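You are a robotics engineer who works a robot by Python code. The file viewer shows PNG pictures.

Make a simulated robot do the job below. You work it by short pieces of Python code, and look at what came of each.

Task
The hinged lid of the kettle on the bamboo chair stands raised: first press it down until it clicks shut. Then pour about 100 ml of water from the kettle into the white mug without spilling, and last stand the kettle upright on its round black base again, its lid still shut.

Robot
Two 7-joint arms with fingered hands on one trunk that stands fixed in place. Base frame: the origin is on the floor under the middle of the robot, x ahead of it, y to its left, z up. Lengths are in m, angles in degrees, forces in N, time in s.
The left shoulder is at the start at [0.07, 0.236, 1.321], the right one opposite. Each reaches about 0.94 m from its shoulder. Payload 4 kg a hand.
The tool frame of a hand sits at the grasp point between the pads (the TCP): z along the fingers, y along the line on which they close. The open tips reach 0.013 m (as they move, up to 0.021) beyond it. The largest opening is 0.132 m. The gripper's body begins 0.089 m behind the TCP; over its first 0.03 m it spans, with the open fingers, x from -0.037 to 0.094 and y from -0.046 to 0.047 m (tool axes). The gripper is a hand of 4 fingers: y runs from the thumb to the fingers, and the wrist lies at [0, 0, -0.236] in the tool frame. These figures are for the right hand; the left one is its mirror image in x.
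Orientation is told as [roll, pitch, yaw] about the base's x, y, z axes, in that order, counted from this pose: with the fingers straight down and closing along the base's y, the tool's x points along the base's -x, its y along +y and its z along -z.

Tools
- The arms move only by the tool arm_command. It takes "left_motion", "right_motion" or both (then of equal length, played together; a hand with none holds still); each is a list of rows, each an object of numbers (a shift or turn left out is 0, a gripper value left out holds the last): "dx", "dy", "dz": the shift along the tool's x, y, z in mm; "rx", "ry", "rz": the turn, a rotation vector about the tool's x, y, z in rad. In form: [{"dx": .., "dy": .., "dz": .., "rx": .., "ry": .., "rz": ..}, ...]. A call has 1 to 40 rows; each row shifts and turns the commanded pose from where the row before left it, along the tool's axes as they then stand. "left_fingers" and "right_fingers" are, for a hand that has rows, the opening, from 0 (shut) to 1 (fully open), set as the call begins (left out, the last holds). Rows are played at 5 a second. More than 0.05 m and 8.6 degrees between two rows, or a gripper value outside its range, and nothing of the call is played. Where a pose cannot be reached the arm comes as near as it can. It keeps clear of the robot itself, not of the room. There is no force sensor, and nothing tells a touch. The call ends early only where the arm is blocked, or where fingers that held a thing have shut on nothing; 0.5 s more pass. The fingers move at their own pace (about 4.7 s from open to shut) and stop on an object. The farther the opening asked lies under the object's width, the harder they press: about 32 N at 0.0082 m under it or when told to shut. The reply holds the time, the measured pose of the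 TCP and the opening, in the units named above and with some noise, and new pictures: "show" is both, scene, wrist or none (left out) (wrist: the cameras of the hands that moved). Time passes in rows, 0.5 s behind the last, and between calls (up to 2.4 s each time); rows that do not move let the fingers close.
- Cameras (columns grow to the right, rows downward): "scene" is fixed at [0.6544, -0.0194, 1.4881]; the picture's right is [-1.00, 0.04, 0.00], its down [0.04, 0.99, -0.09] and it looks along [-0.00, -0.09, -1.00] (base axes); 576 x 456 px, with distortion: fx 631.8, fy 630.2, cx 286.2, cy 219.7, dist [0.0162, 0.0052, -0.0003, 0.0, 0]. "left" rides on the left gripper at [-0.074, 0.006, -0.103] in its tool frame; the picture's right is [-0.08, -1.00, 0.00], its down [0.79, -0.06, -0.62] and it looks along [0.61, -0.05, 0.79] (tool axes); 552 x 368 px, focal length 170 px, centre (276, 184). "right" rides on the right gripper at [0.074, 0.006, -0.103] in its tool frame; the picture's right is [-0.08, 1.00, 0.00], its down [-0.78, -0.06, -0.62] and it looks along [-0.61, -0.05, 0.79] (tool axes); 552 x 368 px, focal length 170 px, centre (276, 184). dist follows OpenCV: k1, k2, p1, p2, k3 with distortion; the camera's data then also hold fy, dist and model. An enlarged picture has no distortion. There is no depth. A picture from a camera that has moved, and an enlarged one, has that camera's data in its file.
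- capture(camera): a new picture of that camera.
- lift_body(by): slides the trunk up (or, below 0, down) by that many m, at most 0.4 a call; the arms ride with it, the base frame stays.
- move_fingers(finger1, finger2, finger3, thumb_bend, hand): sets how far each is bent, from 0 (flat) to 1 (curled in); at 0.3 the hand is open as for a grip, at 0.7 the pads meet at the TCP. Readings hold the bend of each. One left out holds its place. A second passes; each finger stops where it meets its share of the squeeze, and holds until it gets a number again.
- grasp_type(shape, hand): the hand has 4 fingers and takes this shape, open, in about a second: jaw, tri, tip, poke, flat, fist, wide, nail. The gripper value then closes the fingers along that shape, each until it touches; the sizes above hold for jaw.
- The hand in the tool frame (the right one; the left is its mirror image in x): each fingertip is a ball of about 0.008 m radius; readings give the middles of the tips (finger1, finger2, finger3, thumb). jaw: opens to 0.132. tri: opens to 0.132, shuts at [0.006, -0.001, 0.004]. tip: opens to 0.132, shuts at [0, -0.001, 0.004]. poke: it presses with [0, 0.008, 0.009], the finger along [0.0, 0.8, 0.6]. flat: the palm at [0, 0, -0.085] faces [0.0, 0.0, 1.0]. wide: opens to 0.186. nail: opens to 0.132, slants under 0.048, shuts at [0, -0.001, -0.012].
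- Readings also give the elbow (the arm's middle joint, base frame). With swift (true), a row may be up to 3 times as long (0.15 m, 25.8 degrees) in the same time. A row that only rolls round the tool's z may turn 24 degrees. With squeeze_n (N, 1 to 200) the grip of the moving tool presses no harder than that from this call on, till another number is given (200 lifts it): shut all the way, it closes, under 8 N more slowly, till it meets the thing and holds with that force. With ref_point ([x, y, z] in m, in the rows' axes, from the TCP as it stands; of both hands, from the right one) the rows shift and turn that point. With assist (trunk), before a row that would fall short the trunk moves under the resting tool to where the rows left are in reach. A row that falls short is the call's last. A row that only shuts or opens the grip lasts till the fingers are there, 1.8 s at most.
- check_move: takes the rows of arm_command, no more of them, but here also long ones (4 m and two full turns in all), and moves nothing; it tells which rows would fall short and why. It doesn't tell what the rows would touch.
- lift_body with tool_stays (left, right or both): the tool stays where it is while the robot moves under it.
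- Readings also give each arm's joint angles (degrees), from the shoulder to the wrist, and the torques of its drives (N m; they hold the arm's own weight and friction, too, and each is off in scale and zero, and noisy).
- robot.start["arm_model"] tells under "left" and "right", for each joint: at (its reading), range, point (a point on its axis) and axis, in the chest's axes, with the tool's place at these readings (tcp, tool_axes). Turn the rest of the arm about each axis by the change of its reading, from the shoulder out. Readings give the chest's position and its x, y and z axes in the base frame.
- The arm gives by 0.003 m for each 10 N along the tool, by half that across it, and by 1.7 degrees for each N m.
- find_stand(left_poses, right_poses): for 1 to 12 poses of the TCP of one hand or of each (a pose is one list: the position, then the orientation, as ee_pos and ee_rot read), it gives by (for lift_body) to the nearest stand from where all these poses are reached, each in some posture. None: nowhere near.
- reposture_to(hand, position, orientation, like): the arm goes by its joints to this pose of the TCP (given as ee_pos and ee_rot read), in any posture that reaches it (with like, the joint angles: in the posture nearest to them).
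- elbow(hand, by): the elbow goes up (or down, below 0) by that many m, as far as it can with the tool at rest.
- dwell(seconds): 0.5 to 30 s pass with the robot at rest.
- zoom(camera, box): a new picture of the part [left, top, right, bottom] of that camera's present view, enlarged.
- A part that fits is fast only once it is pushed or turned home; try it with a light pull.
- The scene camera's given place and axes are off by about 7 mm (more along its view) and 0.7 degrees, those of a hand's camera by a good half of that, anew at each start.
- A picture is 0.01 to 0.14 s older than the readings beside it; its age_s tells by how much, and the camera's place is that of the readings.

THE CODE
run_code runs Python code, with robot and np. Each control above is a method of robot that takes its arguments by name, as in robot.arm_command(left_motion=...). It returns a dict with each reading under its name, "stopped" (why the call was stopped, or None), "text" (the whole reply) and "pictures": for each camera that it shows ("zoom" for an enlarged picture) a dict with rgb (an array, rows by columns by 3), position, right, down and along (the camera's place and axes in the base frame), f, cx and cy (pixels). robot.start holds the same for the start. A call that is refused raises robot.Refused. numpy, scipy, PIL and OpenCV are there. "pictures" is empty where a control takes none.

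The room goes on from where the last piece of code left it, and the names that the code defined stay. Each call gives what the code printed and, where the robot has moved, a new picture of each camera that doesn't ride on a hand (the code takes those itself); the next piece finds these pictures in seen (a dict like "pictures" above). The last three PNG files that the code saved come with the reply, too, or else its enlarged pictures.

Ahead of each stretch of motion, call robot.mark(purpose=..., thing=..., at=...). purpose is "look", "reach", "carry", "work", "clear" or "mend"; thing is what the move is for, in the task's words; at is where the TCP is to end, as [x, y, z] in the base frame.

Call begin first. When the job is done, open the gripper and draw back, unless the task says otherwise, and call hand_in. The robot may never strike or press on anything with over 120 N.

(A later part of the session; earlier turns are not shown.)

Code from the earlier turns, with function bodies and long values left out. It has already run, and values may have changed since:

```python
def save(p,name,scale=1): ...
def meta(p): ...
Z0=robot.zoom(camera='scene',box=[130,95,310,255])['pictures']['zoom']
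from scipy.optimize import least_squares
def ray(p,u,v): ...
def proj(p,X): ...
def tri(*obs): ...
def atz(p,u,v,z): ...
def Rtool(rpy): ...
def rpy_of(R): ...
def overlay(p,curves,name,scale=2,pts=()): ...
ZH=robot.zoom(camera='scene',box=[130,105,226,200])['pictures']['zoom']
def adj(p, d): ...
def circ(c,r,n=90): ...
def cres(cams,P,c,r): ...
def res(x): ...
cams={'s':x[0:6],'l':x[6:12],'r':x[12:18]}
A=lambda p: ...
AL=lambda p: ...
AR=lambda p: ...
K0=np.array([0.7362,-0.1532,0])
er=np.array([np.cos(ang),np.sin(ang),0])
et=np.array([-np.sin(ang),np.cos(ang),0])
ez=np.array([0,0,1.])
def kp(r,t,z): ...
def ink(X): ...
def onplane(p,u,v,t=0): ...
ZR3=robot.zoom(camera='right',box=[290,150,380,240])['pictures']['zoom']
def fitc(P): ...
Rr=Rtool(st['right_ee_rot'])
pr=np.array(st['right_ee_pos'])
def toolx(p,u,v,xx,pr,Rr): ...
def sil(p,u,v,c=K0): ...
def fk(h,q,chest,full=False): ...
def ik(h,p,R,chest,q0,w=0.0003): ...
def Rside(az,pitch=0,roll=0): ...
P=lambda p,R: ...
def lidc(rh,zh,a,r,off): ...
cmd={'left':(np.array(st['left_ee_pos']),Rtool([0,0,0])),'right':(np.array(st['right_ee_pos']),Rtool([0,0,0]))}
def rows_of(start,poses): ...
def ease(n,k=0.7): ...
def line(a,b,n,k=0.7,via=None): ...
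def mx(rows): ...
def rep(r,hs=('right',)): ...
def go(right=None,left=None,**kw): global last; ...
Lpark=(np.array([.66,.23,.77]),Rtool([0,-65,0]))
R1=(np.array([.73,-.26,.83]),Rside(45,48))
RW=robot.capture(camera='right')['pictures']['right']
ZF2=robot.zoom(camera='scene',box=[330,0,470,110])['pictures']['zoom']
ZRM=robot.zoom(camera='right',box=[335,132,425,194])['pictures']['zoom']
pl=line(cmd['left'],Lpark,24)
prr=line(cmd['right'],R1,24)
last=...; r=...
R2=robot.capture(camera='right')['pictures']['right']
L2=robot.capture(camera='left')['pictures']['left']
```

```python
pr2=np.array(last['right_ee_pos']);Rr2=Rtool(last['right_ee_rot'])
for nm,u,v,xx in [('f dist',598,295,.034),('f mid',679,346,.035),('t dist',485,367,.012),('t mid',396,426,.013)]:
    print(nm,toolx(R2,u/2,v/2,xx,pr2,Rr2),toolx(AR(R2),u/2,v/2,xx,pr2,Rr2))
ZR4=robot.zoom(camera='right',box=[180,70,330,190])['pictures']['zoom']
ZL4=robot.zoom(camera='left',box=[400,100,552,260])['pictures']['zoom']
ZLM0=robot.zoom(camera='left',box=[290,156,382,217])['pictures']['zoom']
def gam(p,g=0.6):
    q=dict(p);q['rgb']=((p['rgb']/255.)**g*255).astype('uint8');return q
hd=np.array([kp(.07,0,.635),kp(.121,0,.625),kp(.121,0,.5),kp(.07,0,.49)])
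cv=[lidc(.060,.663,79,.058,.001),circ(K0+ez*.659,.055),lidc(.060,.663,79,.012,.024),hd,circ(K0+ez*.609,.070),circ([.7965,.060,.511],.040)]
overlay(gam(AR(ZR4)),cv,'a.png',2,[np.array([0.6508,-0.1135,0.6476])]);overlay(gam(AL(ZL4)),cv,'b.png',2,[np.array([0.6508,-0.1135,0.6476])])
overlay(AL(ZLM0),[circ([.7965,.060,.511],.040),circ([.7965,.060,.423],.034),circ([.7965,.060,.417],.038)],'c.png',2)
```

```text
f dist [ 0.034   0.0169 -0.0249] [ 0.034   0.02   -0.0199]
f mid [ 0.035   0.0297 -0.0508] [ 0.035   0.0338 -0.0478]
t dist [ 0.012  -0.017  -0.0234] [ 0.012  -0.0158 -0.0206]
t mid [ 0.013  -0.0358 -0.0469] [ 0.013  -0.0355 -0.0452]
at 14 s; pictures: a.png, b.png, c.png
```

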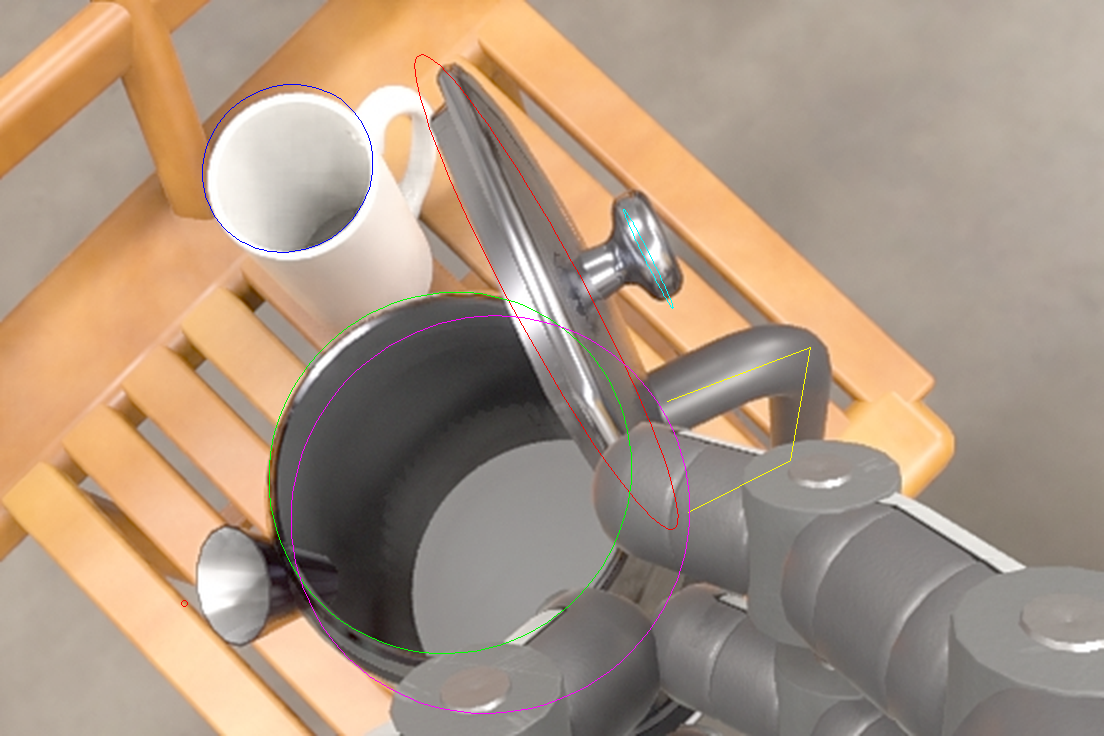

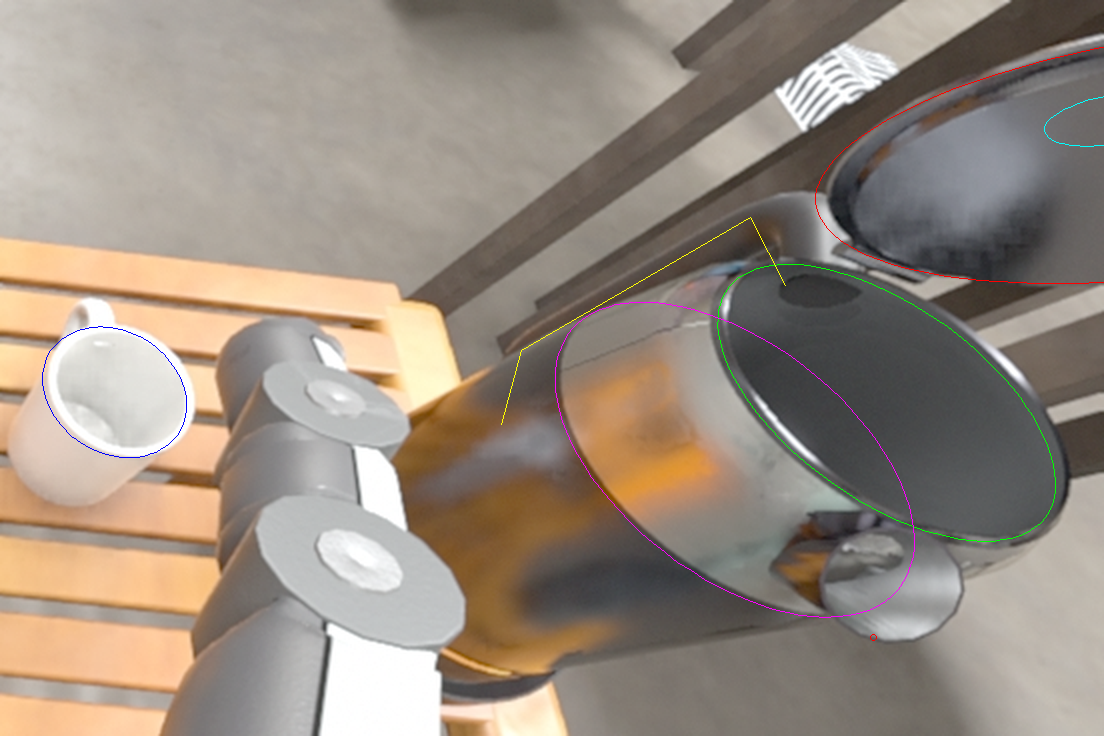

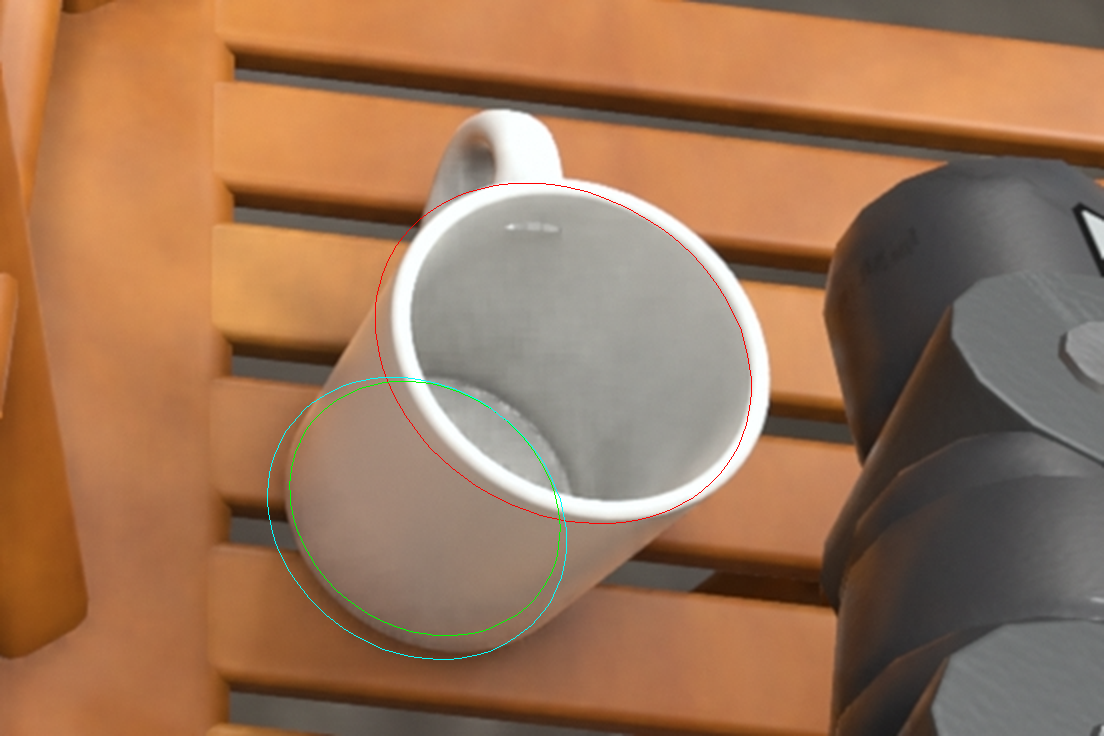

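```python
def hand_pts(fing,thumb):
    Pp=[];nm=[]
    for name,xx,ch in [('f1',.023,fing),('f2',0,fing),('f3',-.023,fing),('th',0,thumb)]:
        rad=[.0125,.0115,.0095,.008]
        for i in range(3):
            for s in np.linspace(0,1,6):
                y,z=(1-s)*np.array(ch[i])+s*np.array(ch[i+1]);Pp.append([xx,y,z,(1-s)*rad[i]+s*rad[i+1]]);nm.append(f'{name}.{i+s:.1f}')
    return np.array(Pp),nm
HP,HN=hand_pts([(.034,-.092),(.034,-.048),(.02,-.02),(.003,.004)],[(-.034,-.09),(-.036,-.046),(-.016,-.021),(-.009,.004)])
rh,zh=.061,.662
g=np.array([(r*np.cos(t),r*np.sin(t)) for r in np.linspace(0,.057,25) for t in np.linspace(0,2*np.pi,120)])
lidS=np.c_[g,0.002+0.004*(1-(g**2).sum(1)/.057**2)]
def lid_d(p,R,a):
    a=np.radians(a);u=-er*np.cos(a)+ez*np.sin(a);n=er*np.sin(a)+ez*np.cos(a);c=kp(rh,0,zh)+u*rh
    W=(p+HP[:,:3]@R.T-c)@np.stack([u,et,n],1)
    D=np.linalg.norm(W[:,None]-lidS[None],axis=2)-HP[:,3:4];i,j=np.unravel_index(D.argmin(),D.shape)
    return D[i,j],HN[i],lidS[j,:2],(np.linalg.norm(W-[0,0,.022],axis=1)-HP[:,3]-.011).min()
Rp=Rside(50,50);f3=np.array([-.023,.002,.004])
def presspose(a,off,rad=.100):
    a=np.radians(a);u=-er*np.cos(a)+ez*np.sin(a);n=er*np.sin(a)+ez*np.cos(a)
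    return kp(rh,0,zh)+u*rad+n*off-Rp@f3,Rp
for a in [79,65,50,35,20,10,0]:
    for off in np.arange(.06,0,-.0005):
        d=lid_d(*presspose(a,off),a)
        if d[0]<=0.0003: print(a,round(off,4),d,presspose(a,off)[0]);break
```

```text
79 0.0135 (np.float64(0.0001311229828423431), 'th.2.8', array([0.055 , 0.0149]), np.float64(0.020545632961198334)) [ 0.7946 -0.1631  0.7806]
65 0.0115 (np.float64(0.00017630705056203427), 'f3.3.0', array([0.038, 0.   ]), np.float64(0.02077679245081528)) [ 0.7709 -0.1524  0.7753]
50 0.0115 (np.float64(2.8863219601058324e-05), 'f3.3.0', array([0.038, 0.   ]), np.float64(0.020604246598193866)) [ 0.7494 -0.1427  0.7638]
35 0.0115 (np.float64(-0.00016251858420530257), 'f3.3.0', array([0.038, 0.   ]), np.float64(0.019644053857809252)) [ 0.7313 -0.1345  0.7466]
20 0.012 (np.float64(0.00011211317977594636), 'f3.3.0', array([0.038, 0.   ]), np.float64(0.017213903428552352)) [ 0.718  -0.1285  0.7253]
10 0.012 (np.float64(-5.0276003659224106e-05), 'f3.3.0', array([0.038, 0.   ]), np.float64(0.015048008897292482)) [ 0.7121 -0.1258  0.709 ]
0 0.0125 (np.float64(0.0002822835888067667), 'f3.3.0', array([ 0.038, -0.   ]), np.float64(0.010686795212403583)) [ 0.7088 -0.1243  0.6923]
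at 14 s; pictures: none, as the robot has not moved
```

```python
pre=presspose(86,.020)
app=line(cmd['right'],pre,9,k=0.3,via=[kp(.105,-.06,.81),kp(.095,0.01,.783)])
arc=[presspose(a,o) for a,o in [(80,.015),(72,.013),(63,.012),(54,.012),(45,.012),(36,.012),(28,.012),(21,.012),(15,.012),(10,.012),(6,.012),(3,.012),(1,.012),(0,.011),(0,.009),(0,.007),(0,.007)]]
print([round(lid_d(*p,79)[0],3) for p in app],[round(lid_d(*p,79)[3],3) for p in app])
rows=rows_of(cmd['right'],app+arc);print(mx(rows))
print(robot.check_move(right_motion=rows)['text'])
```

```text
[np.float64(0.065), np.float64(0.054), np.float64(0.045), np.float64(0.039), np.float64(0.035), np.float64(0.03), np.float64(0.024), np.float64(0.019), np.float64(0.015)] [np.float64(0.11), np.float64(0.094), np.float64(0.077), np.float64(0.061), np.float64(0.046), np.float64(0.033), np.float64(0.025), np.float64(0.02), np.float64(0.018)]
(np.float64(22.109364867999368), np.float64(0.699352753225788))
every row is in reach
right fingertips at the last pose, as now bent (base frame): [[0.721, -0.11, 0.699], [0.714, -0.125, 0.683], [0.699, -0.137, 0.67], [0.701, -0.116, 0.685]]
at 14 s; pictures: scene
```

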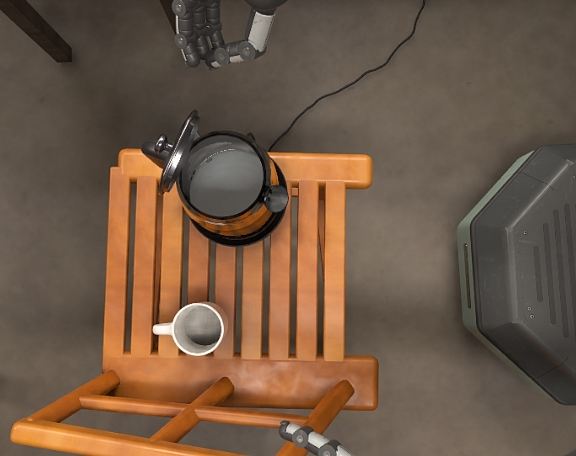

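```python
fl=lambda p:[float(v) for v in p]
robot.mark(purpose='reach',thing='lid of the kettle',at=fl(pre[0]))
r=go(right=app,show='wrist');save(r['pictures']['right'],'c.png',1.5)
if not r['stopped']:
    robot.mark(purpose='work',thing='lid of the kettle',at=fl(arc[-1][0]))
    r=go(right=arc)
ZL5=robot.zoom(camera='left',box=[440,120,552,250])['pictures']['zoom']
overlay(gam(AL(ZL5)),[circ(K0+ez*.662,.057)],'a.png',2)
R3=robot.zoom(camera='right',box=[170,90,420,260])['pictures']['zoom'];overlay(gam(AR(R3)),[circ(K0+ez*.662,.057)],'b.png',2)
```

```text
t 16.4 stopped None chest [0.0044, -0.0004, 0.9197]
{'ee_pos': [0.8107, -0.1715, 0.7818], 'ee_rot': [0.0, 39.9, -130.0], 'finger_gap': 0.0, 'shape': 'wide', 'bend': [0.72, 0.71, 0.72, 0.7], 'fingertips': [[0.0228, 0.0026, 0.0036], [-0.0001, 0.0064, 0.006], [-0.0226, 0.0016, 0.004], [0.0003, -0.0089, 0.0039]], 'joint angles': [95.7, 23.3, -74.0, 37.7, -72.0, 11.5, 146.8], 'joint torques': [24.38, -1.8, 5.76, 1.95, 1.28, 0.39, -0.01], 'elbow': [0.3984, -0.3453, 0.9605]}
right err mm [-1.0621 -0.6709  0.8002] deg [-0.0766  0.0643  0.    ]
t 19.9 stopped None chest [0.0024, 0.0002, 0.9201]
{'ee_pos': [0.7071, -0.1217, 0.6929], 'ee_rot': [0.5, 40.4, -129.9], 'finger_gap': 0.0, 'shape': 'wide', 'bend': [0.72, 0.71, 0.73, 0.7], 'fingertips': [[0.0229, 0.0034, 0.005], [-0.0004, 0.0037, 0.0053], [-0.0227, 0.0004, 0.0025], [-0.0002, -0.009, 0.0043]], 'joint angles': [76.5, 40.0, -64.7, 84.4, -65.0, -5.4, 167.4], 'joint torques': [15.69, 1.27, 4.27, 0.3, -0.31, -0.76, 0.07], 'elbow': [0.3485, -0.4379, 0.8662]}
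right err mm [-1.6958  2.638   6.0517] deg [ 0.0614 -0.5496 -0.2227]
at 20 s; pictures: scene, c.png, a.png, b.png
```

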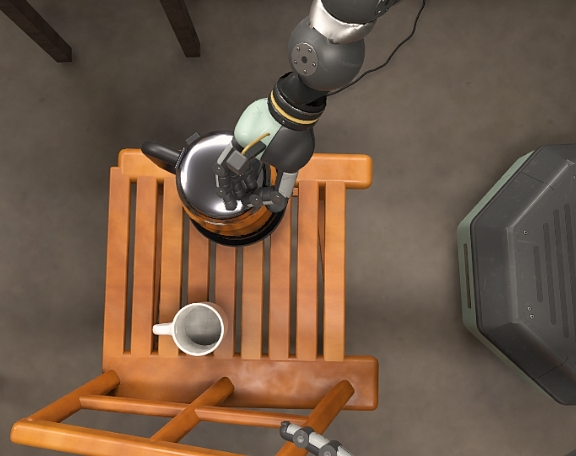

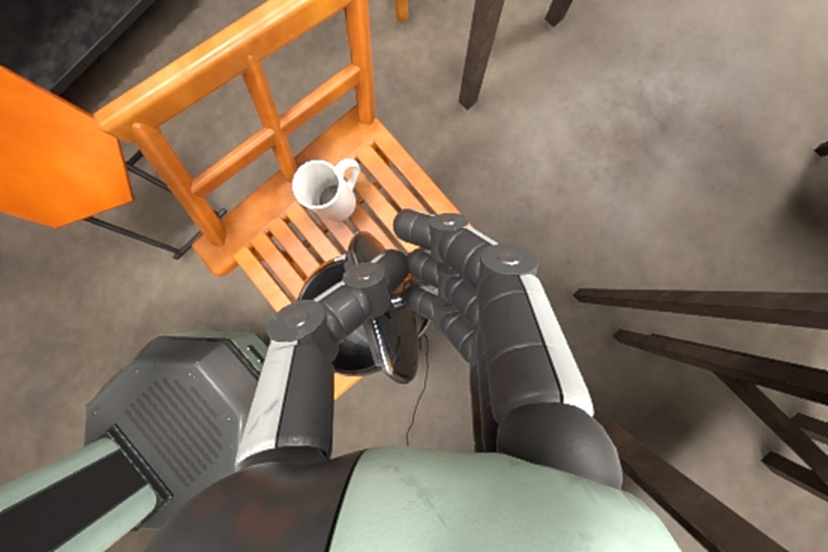

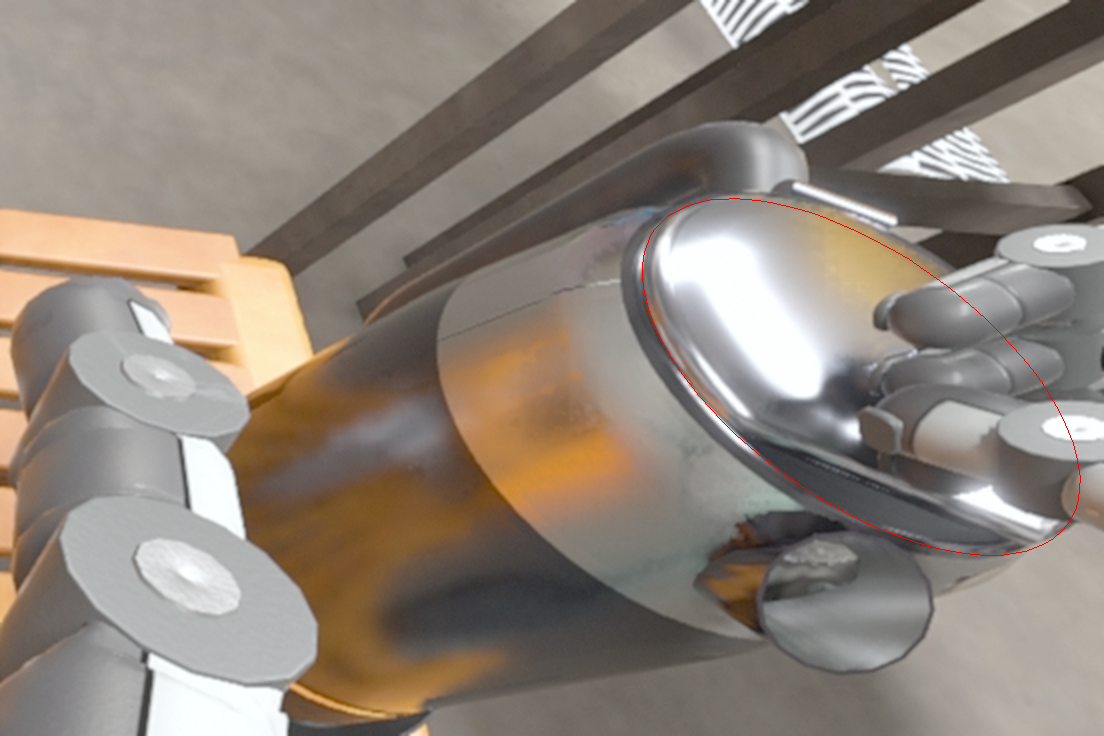

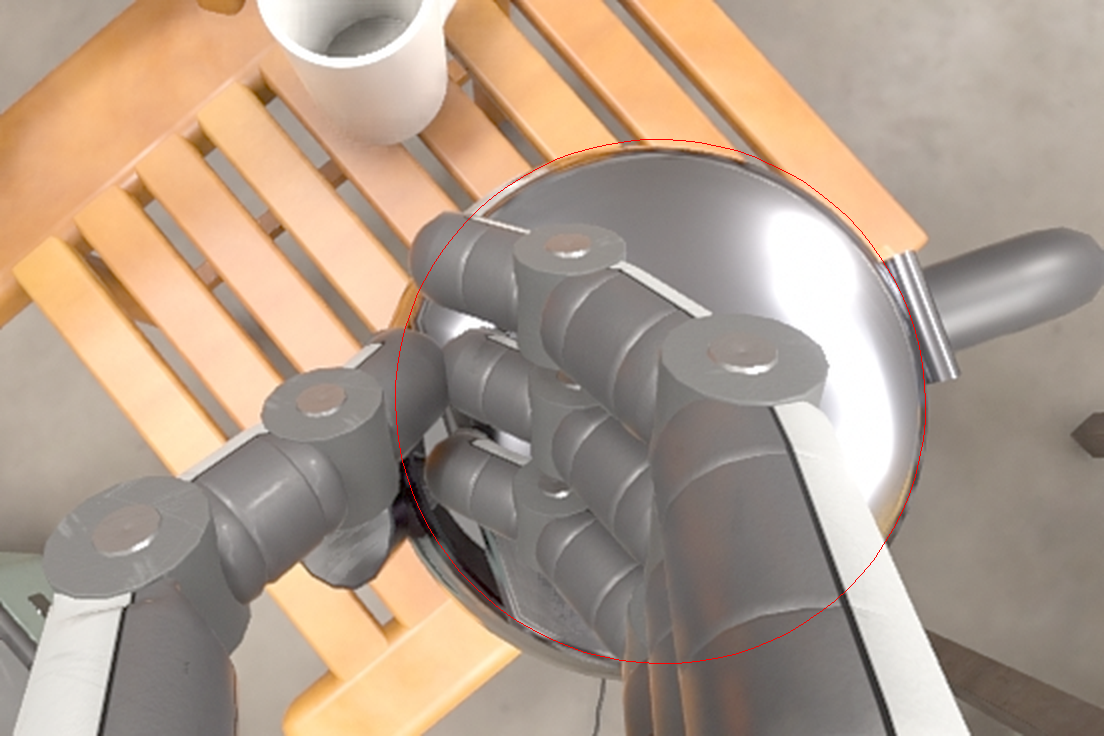

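```python
print('table corner',tri((AR(R2),905/2,640/2),(AR(RW),378/2,425/2)))
print('switch',tri((AR(ZR3),265/2,155/2),(A(ZH),748/2,257/2)),tri((AR(ZR3),237/2,124/2),(A(ZH),748/2,257/2)))
bot=[('r',ZR4,u/2,v/2) for u,v in [(560,440),(500,455),(450,495),(420,550),(413,600),(420,640)]]
for rr in (.068,.070,.072):
    s2=least_squares(lambda y:cres(cams,bot,K0+ez*y[0],rr),[.45]);print('inner bottom',rr,s2.x,s2.fun)
qn=np.array(last['right_joint angles'])
for zc in [.76,.72,.68,.64]:
    ch=np.array([.004,0,zc]);print(zc)
    for az in [55,58,61,64]:
        q,e=ik('right',kp(.121,.002,.56),Rside(az,0,24),ch,np.array([70,25,-50,35,-30,50,150.]));print('  ',az,q.round(0),round(e,3),fk('right',q,ch,True)[2][3])
    for p,R in [([.83,-.15,.60],Rside(10,0,24)),([.82,-.04,.76],Rside(10,0,-56))]:
        q,e=ik('right',np.array(p),R,ch,q);print('   pour',q.round(0),round(e,3),fk('right',q,ch,True)[2][3])
    q,e=ik('left',*Lpark,ch,np.array(last['left_joint angles']));print('   left',q.round(0),round(e,3),fk('left',q,ch,True)[2][3])
```

```text
table corner (array([ 0.7486, -0.5415,  0.7169]), [0.003, 0.003])
switch (array([ 0.7925, -0.252 ,  0.4923]), [0.0001, 0.0001]) (array([ 0.7975, -0.2604,  0.4576]), [0.0001, 0.0001])
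inner bottom 0.068 [0.4758] [ 0.0004 -0.0006 -0.0014 -0.0006  0.0009  0.0023]
inner bottom 0.07 [0.4699] [ 0.0004 -0.0004 -0.0011 -0.0005  0.0007  0.0017]
inner bottom 0.072 [0.464] [ 0.0003 -0.0002 -0.0008 -0.0004  0.0005  0.0011]
0.76
   55 [ 69.  26. -59.  25. -32.  53. 156.] 0.0 [ 0.3776 -0.3621  0.6606]
   58 [ 72.  22. -72.  17. -20.  64. 168.] 0.001 [ 0.3887 -0.3392  0.6694]
   61 [ 73.  19. -76.  10. -16.  69. 172.] 0.059 [ 0.3952 -0.3209  0.6729]
   64 [ 74.  20. -77.  10. -17.  70. 172.] 0.136 [ 0.3955 -0.3213  0.6746]
   pour [ 59.  -1.  71.   2. -57.  -1.  42.] 1.076 [ 0.373  -0.2601  0.5917]
   pour [ 41. -23.  -3.  91.  10. -42.  12.] 0.001 [ 0.303  -0.0968  0.5414]
   left [  43.   -1.    0.  123.   -4. -101.   93.] 0.0 [0.3302 0.2316 0.5291]
0.72
   55 [ 69.  29. -54.  32. -37.  47. 156.] 0.0 [ 0.3715 -0.381   0.6283]
   58 [ 74.  26. -65.  24. -32.  57. 160.] 0.0 [ 0.3846 -0.362   0.6454]
   61 [ 77.  21. -76.  13. -20.  68. 172.] 0.003 [ 0.3968 -0.3316  0.6524]
   64 [ 77.  20. -78.  10. -20.  71. 172.] 0.08 [ 0.3997 -0.3234  0.6552]
   pour [ 62.   1.  67.   2. -57.  -1.  47.] 1.193 [ 0.3823 -0.2687  0.5715]
   pour [ 46. -22.  -5.  90.  13. -46.  13.] 0.001 [ 0.3224 -0.1037  0.5196]
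   left [  50.   -1.    0.  120.   -4. -105.   93.] 0.0 [0.3556 0.2303 0.5215]
0.68
   55 [ 71.  31. -51.  38. -40.  43. 157.] 0.0 [ 0.3683 -0.3931  0.5985]
   58 [ 76.  29. -60.  29. -38.  52. 159.] 0.0 [ 0.3814 -0.3761  0.6186]
   61 [ 79.  25. -72.  21. -29.  63. 167.] 0.001 [ 0.3916 -0.3567  0.6303]
   64 [ 81.  20. -79.  10. -24.  72. 172.] 0.039 [ 0.4027 -0.3254  0.6365]
   pour [ 66.   4.  58.   2. -57.  -1.  56.] 1.295 [ 0.3923 -0.283   0.5592]
   pour [ 53.  -7. -18.  89.  10. -53.  36.] 0.001 [ 0.3623 -0.1823  0.4992]
   left [  57.   -1.    0.  117.   -4. -109.   93.] 0.0 [0.3769 0.2296 0.5166]
0.64
   55 [ 73.  33. -50.  41. -41.  40. 160.] 0.0 [ 0.3677 -0.4005  0.5722]
   58 [ 78.  30. -58.  32. -42.  49. 159.] 0.0 [ 0.3799 -0.3847  0.5931]
   61 [ 82.  27. -69.  24. -35.  59. 165.] 0.001 [ 0.3899 -0.3667  0.6084]
   64 [ 85.  21. -79.  11. -28.  72. 172.] 0.015 [ 0.4041 -0.328   0.6182]
   pour [ 73.   9.  40.   2. -56.  -1.  75.] 1.376 [ 0.4025 -0.3058  0.5681]
   pour [ 64.   7. -31.  88.  -2. -57.  67.] 0.001 [ 0.3935 -0.2608  0.5157]
   left [  63.   -1.    0.  113.   -4. -112.   93.] 0.0 [0.3939 0.2293 0.5137]
at 20 s; pictures: none, as the robot has not moved
```

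```python
Rg=Rside(58,0,23)
bar=kp(.121,0,.56)
pg=bar-Rg@np.array([0,-.005,-.002])
ppre=pg-Rg[:,2]*.05
hi=(ppre+ez*.22,Rg)
p0=cmd['right'][0]
path=[(p0+ez*.006,Rp),(p0+ez*.016,Rp)]
path+=line(path[-1],hi,13,k=0.5,via=[p0+ez*.075])
rows=rows_of(cmd['right'],path);print(mx(rows),[round(lid_d(*p,0)[3],3) for p in path])
c=robot.check_move(right_motion=rows)['text'];print(c)
if c.startswith('every row'):
    robot.mark(purpose='reach',thing='handle of the kettle',at=fl(pg))
    r=go(right=path,right_fingers=0.27)
    R4=robot.capture(camera='right')['pictures']['right'];overlay(gam(AR(R4),.8),[circ(K0+ez*.662,.057),hd],'a.png',2)
    ZL6=robot.zoom(camera='left',box=[440,120,552,250])['pictures']['zoom']
    overlay(gam(AL(ZL6)),[circ(K0+ez*.662,.057)],'b.png',2)
    ZK1=robot.zoom(camera='scene',box=[130,95,310,255])['pictures']['zoom'];save(ZK1,'c.png',1.5)
```

```text
(np.float64(22.355171440877765), np.float64(5.310919744760641)) [np.float64(0.011), np.float64(0.015), np.float64(0.017), np.float64(0.018), np.float64(0.019), np.float64(0.019), np.float64(0.02), np.float64(0.023), np.float64(0.03), np.float64(0.042), np.float64(0.058), np.float64(0.075), np.float64(0.093), np.float64(0.109), np.float64(0.122)]
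every row is in reach
right fingertips at the last pose, as now bent (base frame): [[0.836, -0.247, 0.799], [0.829, -0.243, 0.777], [0.817, -0.238, 0.758], [0.818, -0.238, 0.782]]
t 24.0 stopped None chest [0.0033, -0.0011, 0.9221]
{'ee_pos': [0.8236, -0.2457, 0.7778], 'ee_rot': [-89.9, 67.0, 148.1], 'finger_gap': 0.0492, 'shape': 'wide', 'bend': [0.55, 0.55, 0.54, 0.55], 'fingertips': [[0.0228, 0.033, 0.0062], [-0.0003, 0.033, 0.0059], [-0.0231, 0.034, 0.0061], [0.0002, -0.0348, 0.0036]], 'joint angles': [71.1, 35.0, -54.9, 35.0, -43.0, 51.6, 153.2], 'joint torques': [23.93, 2.65, 5.61, 4.14, 1.23, 0.59, 0.04], 'elbow': [0.3611, -0.4135, 0.8417]}
right err mm [-1.3468  0.4385 -0.2463] deg [-0.0332  0.0207  0.0079]
at 24 s; pictures: scene, a.png, b.png, c.png
```

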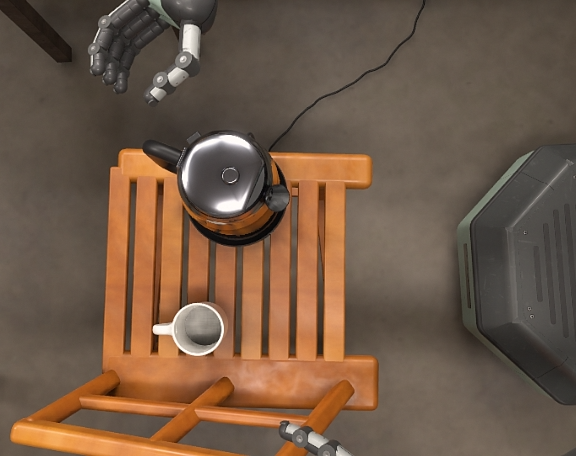

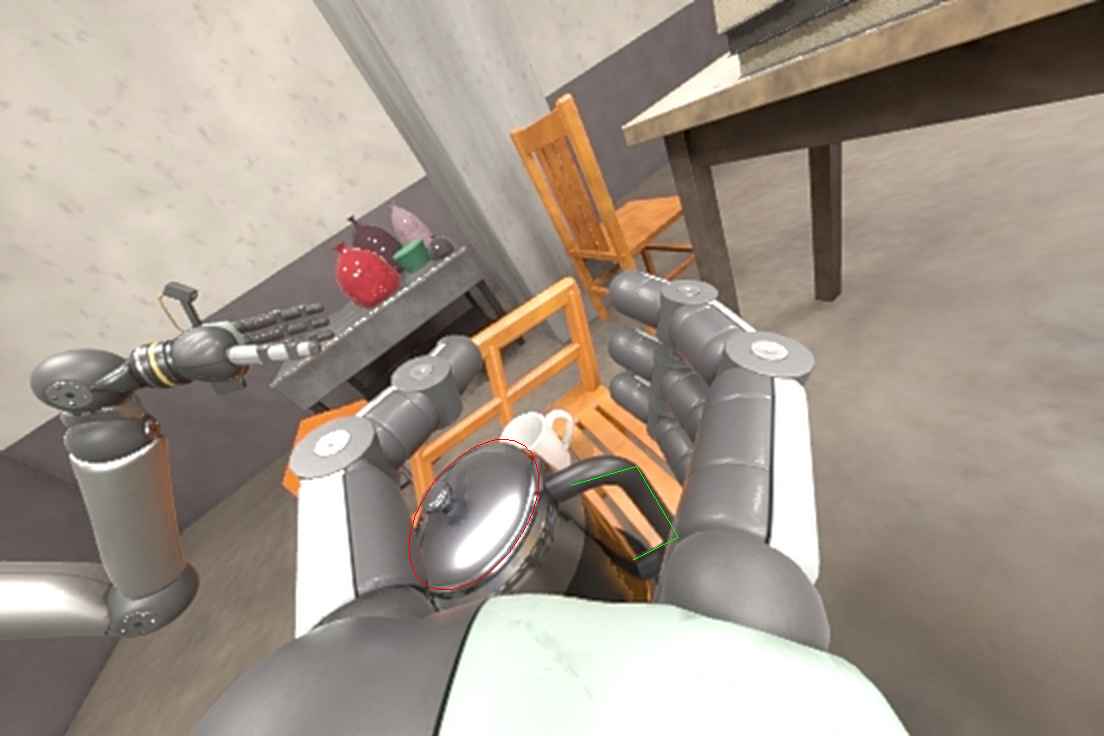

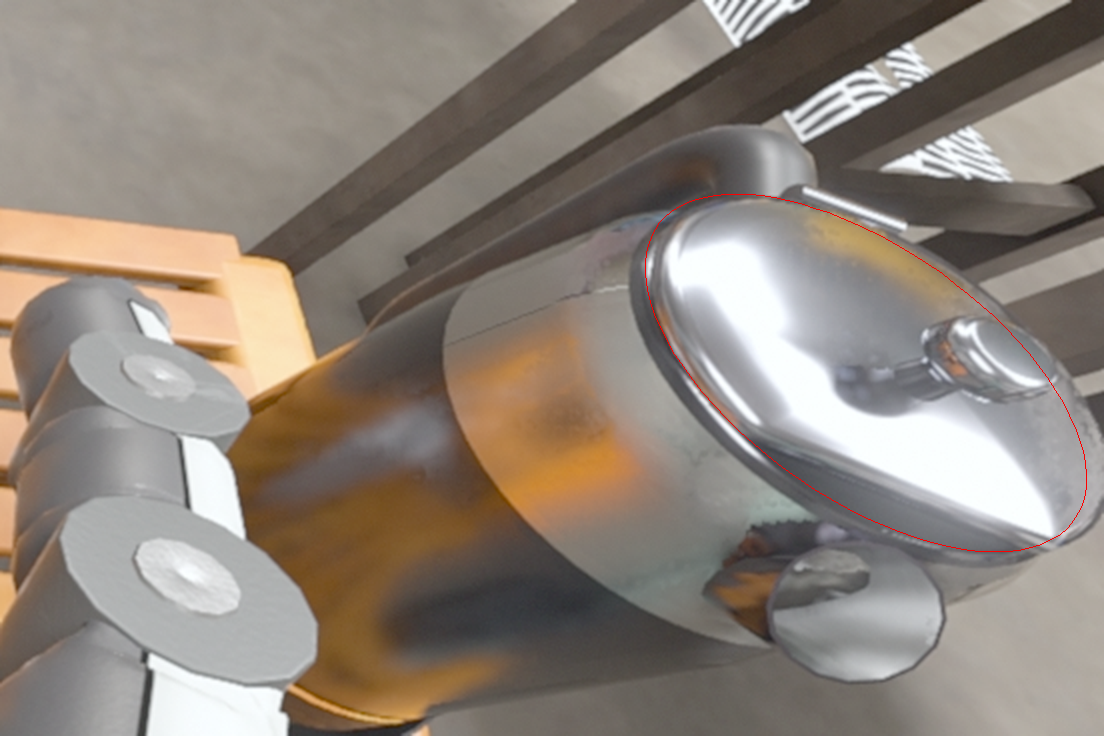

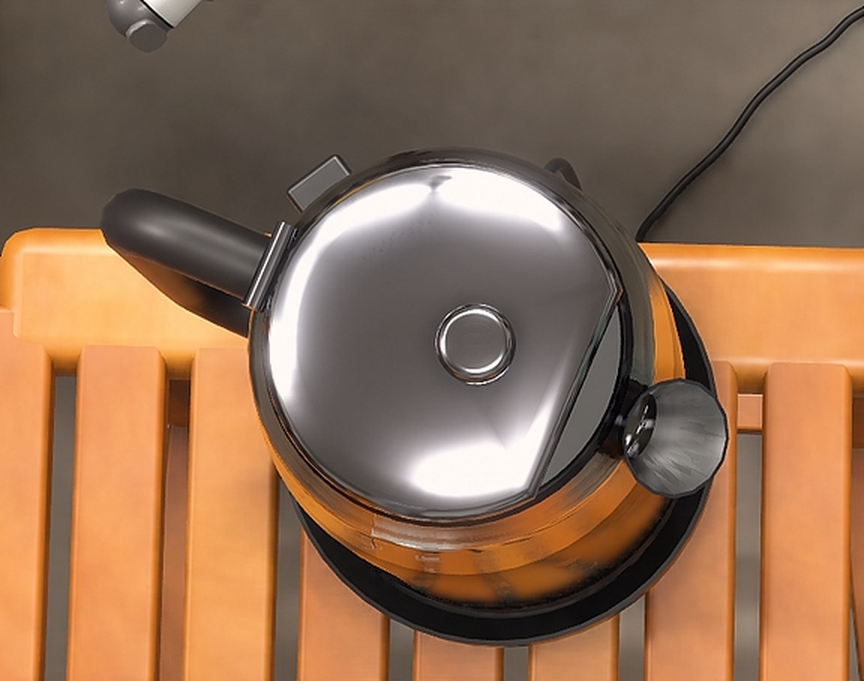

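```python
Kbase=K0.copy()
d=atz(A(ZK1),728/1.5,437/1.5,.654)-atz(A(Z0),723/1.5,441/1.5,.654);print(d)
K0=K0+d*[1,1,0]
r=robot.lift_body(by=-0.22,tool_stays='left');rep(r,('right','left'));last=r
R5=robot.capture(camera='right')['pictures']['right']
hd=np.array([kp(.07,0,.635),kp(.121,0,.625),kp(.121,0,.5),kp(.07,0,.49)])
overlay(gam(AR(R5),.7),[circ(K0+ez*.609,.070),hd],'a.png',2)
ZK2=robot.zoom(camera='scene',box=[110,70,290,215])['pictures']['zoom'];overlay(A(ZK2),[circ(K0+ez*.662,.057),hd],'c.png',1.5)
overlay(gam(AR(R4),.6),[circ(K0+ez*.662,.057),hd],'b.png',2)
```

```text
[-0.0016 -0.0012  0.    ]
t 27.8 stopped None chest [0.0037, -0.0009, 0.7002]
{'ee_pos': [0.8227, -0.2458, 0.5588], 'ee_rot': [-89.9, 67.0, 148.1], 'finger_gap': 0.0492, 'shape': 'wide', 'bend': [0.55, 0.55, 0.54, 0.55], 'fingertips': [[0.0228, 0.033, 0.0062], [-0.0003, 0.033, 0.0059], [-0.0231, 0.034, 0.0061], [0.0002, -0.0348, 0.0036]], 'joint angles': [71.2, 35.1, -55.3, 35.0, -42.6, 51.8, 153.6], 'joint torques': [23.16, 1.98, 5.66, 3.65, 1.27, 0.8, -0.04], 'elbow': [0.3595, -0.4139, 0.6218]}
{'ee_pos': [0.6584, 0.2296, 0.7705], 'ee_rot': [0.5, -65.0, -0.6], 'finger_gap': 0.132, 'shape': 'jaw', 'bend': [0.3, 0.3, 0.3, 0.3], 'fingertips': [[-0.0231, 0.0741, 0.0044], [-0.0002, 0.0744, 0.0056], [0.0233, 0.0736, 0.0054], [-0.0002, -0.0761, 0.0035]], 'joint angles': [53.5, -0.3, -0.3, 119.6, -0.7, -108.0, 90.7], 'joint torques': [17.19, 0.01, 0.3, 3.56, -0.08, 0.98, -0.04], 'elbow': [0.3651, 0.232, 0.5167]}
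at 28 s; pictures: scene, a.png, c.png, b.png
```

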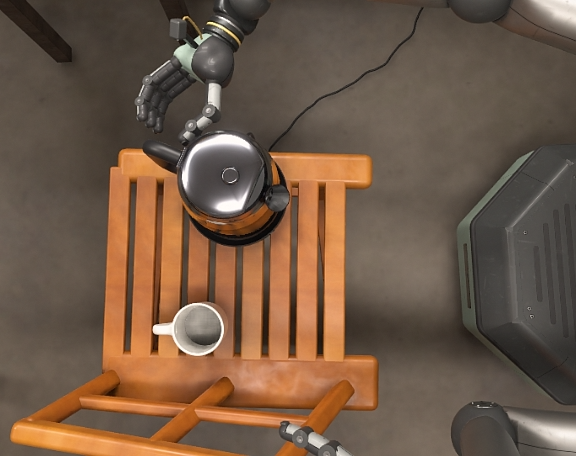

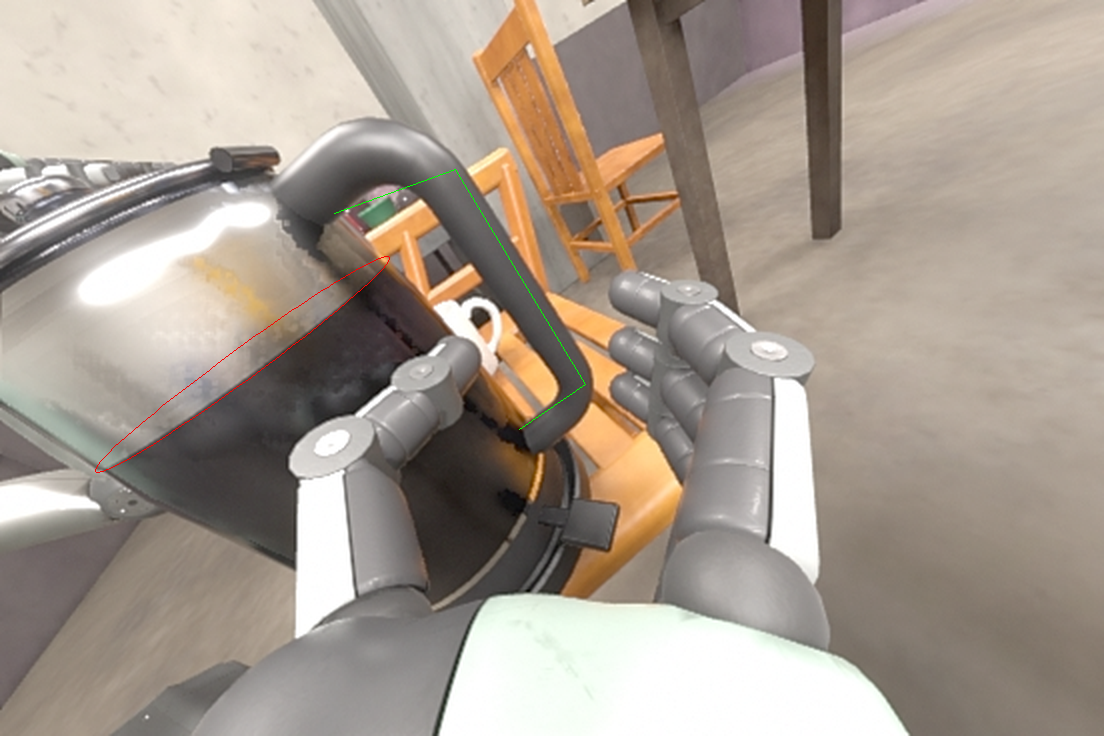

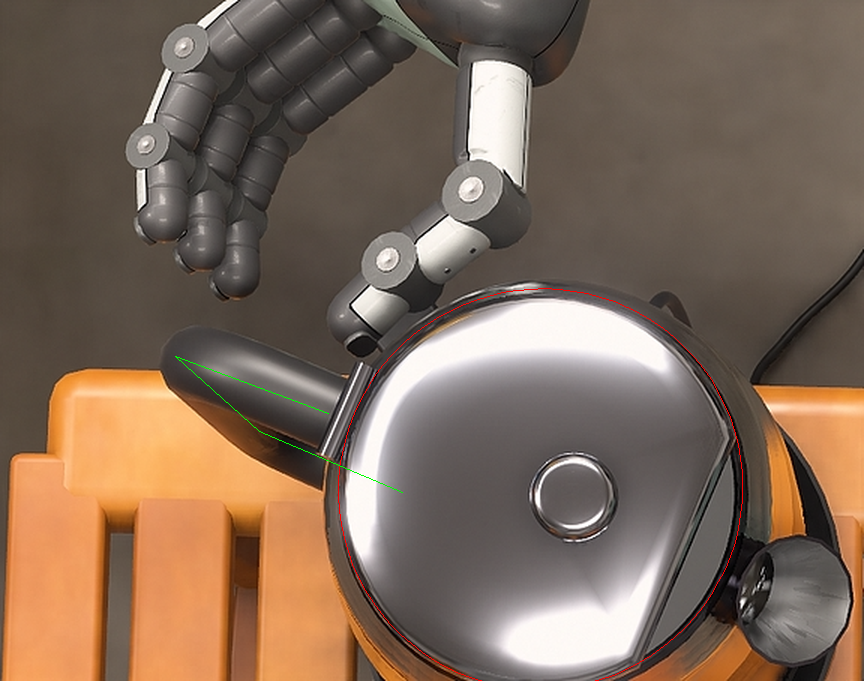

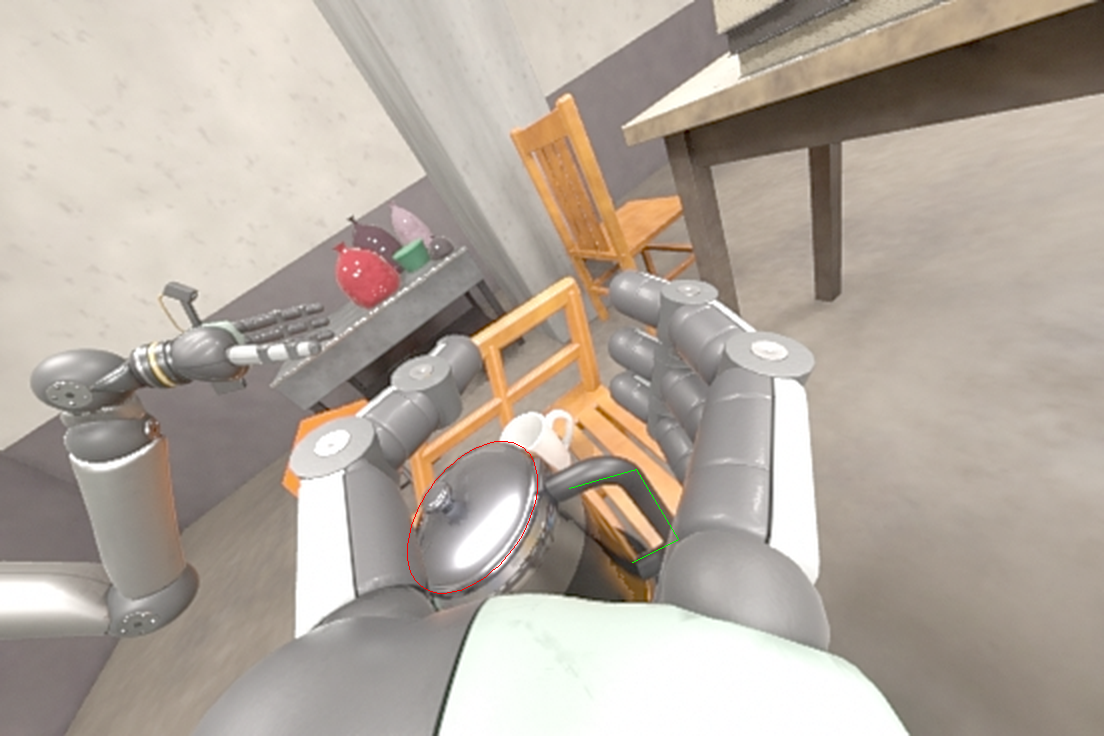

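```python
pr5=np.array(last['right_ee_pos']);Rr5=Rtool(last['right_ee_rot']);tips5=np.array(last['right_fingertips'])
ZR5=robot.zoom(camera='right',box=[170,90,370,240])['pictures']['zoom']
W5=[pr5+Rr5@t for t in tips5]
overlay(gam(AR(ZR5),.7),[],'a.png',2,W5)
ZK3=robot.zoom(camera='scene',box=[120,90,220,180])['pictures']['zoom'];overlay(gam(A(ZK3)),[],'b.png',2,W5)
for u,v in [(440,218),(487,200),(490,290),(530,270),(540,355),(570,330),(375,118),(385,184),(560,390),(592,390)]: print((u,v),onplane(AR(R5),u/2,v/2))
```

```text
(440, 218) [0.1048 0.     0.6139]
(487, 200) [ 0.1256 -0.      0.6104]
(490, 290) [ 0.1053 -0.      0.5772]
(530, 270) [ 0.1266 -0.      0.5761]
(540, 355) [ 0.1081 -0.      0.5325]
(570, 330) [ 0.1291 -0.      0.5378]
(375, 118) [0.1057 0.     0.6513]
(385, 184) [0.0942 0.     0.6339]
(560, 390) [ 0.1064 -0.      0.5047]
(592, 390) [0.1228 0.     0.4941]
at 28 s; pictures: a.png, b.png
```

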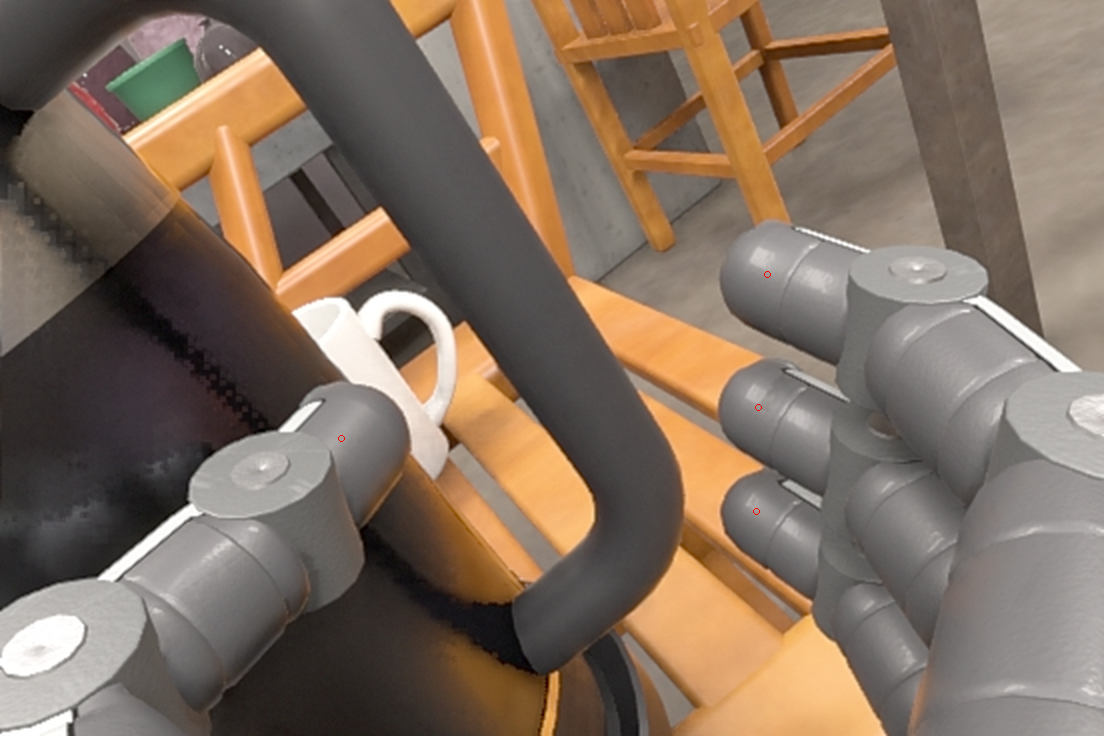

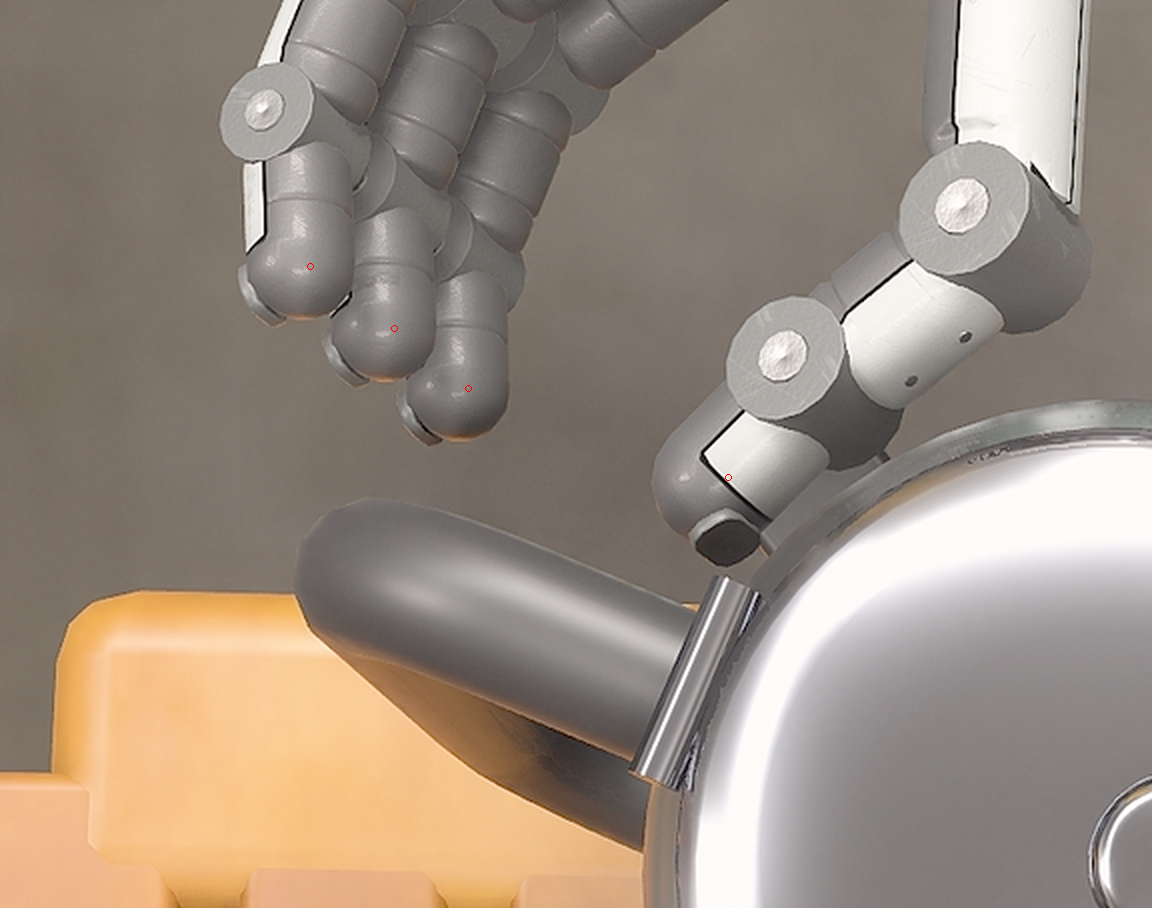

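```python
so=np.mean([atz(A(ZK3),u/2,v/2,w[2])-w for (u,v),w in zip([(300,266),(383,328),(459,389),(712,478)],W5)],0);print('scene offset',so)
for u,v,z in [(430,585,.642),(655,690,.642),(372,574,.63)]: print(ink(atz(A(ZK3),u/2,v/2,z)-so))
# bar as a cylinder from silhouettes
ZR5c=AR(ZR5);ZR5c['cx']+=3;ZR5c['cy']+=1
ZK3c=A(ZK3);ZK3c['position']=ZK3c['position']-so
sils=[(ZR5c,u/2,v/2) for u,v in [(345,158),(410,245),(470,327),(530,410),(450,92),(520,205),(575,293),(630,380)]]+[(ZK3c,u/2,v/2) for u,v in [(345,662),(400,712),(450,755)]]
def barres(y):
    a=kp(y[0],y[1],.56);dv=ez+er*y[2];dv/=np.linalg.norm(dv);out=[]
    for p,u,v in sils:
        o,d=ray(p,u,v);n=np.cross(d,dv);out.append(abs((a-o)@n)/np.linalg.norm(n)-y[3])
    return out
sb=least_squares(barres,[.117,0,-.04,.0105]);print(sb.x,sb.fun)
bar=kp(sb.x[0],sb.x[1],.56)
Rg=Rside(59.5,0,22)
pg=bar-Rg@np.array([0,-.009,0.0])
cmd['right']=(pr5,Rside(58,0,23))
path=line(cmd['right'],(pg,Rg),8,k=.8,via=[pg-Rg[:,2]*.03+Rg[:,1]*.001])
HP2,HN2=hand_pts([(.034,-.092),(.041,-.048),(.038,-.018),(.033,.006)],[(-.034,-.09),(-.043,-.046),(-.0365,-.019),(-.035,.0036)])
for p,R in path:
    W=p+HP2[:,:3]@R.T;db=np.linalg.norm((W-K0)[:,:2],axis=1)-.0715-HP2[:,3];dv=ez+er*sb.x[2];dh=np.linalg.norm(np.cross(W-bar,dv),axis=1)-.0105-HP2[:,3]
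    print(round(db.min(),4),HN2[db.argmin()],round(dh.min(),4),HN2[dh.argmin()])
print(pg,robot.check_move(right_motion=rows_of(cmd['right'],path))['text'])
```

```text
scene offset [ 0.0018 -0.0001  0.    ]
[ 0.1004 -0.0014  0.642 ]
[0.0666 0.0005 0.642 ]
[ 0.1117 -0.0011  0.63  ]
[ 0.1162 -0.0013 -0.0338  0.0107] [ 0.0001 -0.0001 -0.0001  0.      0.     -0.0001 -0.      0.0001  0.0001  0.0001 -0.0002]
0.0152 th.3.0 0.0278 th.3.0
0.0146 th.3.0 0.0245 th.3.0
0.0138 th.3.0 0.0196 th.3.0
0.0129 th.3.0 0.0139 th.3.0
0.0119 th.2.6 0.0087 th.3.0
0.0104 th.1.6 0.0057 th.3.0
0.0086 th.1.4 0.0052 th.3.0
0.0076 th.1.4 0.0053 th.2.8
[ 0.8471 -0.2076  0.5566] every row is in reach
right fingertips at the last pose, as now bent (base frame): [[0.885, -0.223, 0.566], [0.877, -0.218, 0.544], [0.87, -0.214, 0.523], [0.822, -0.188, 0.57]]
at 28 s; pictures: scene
```

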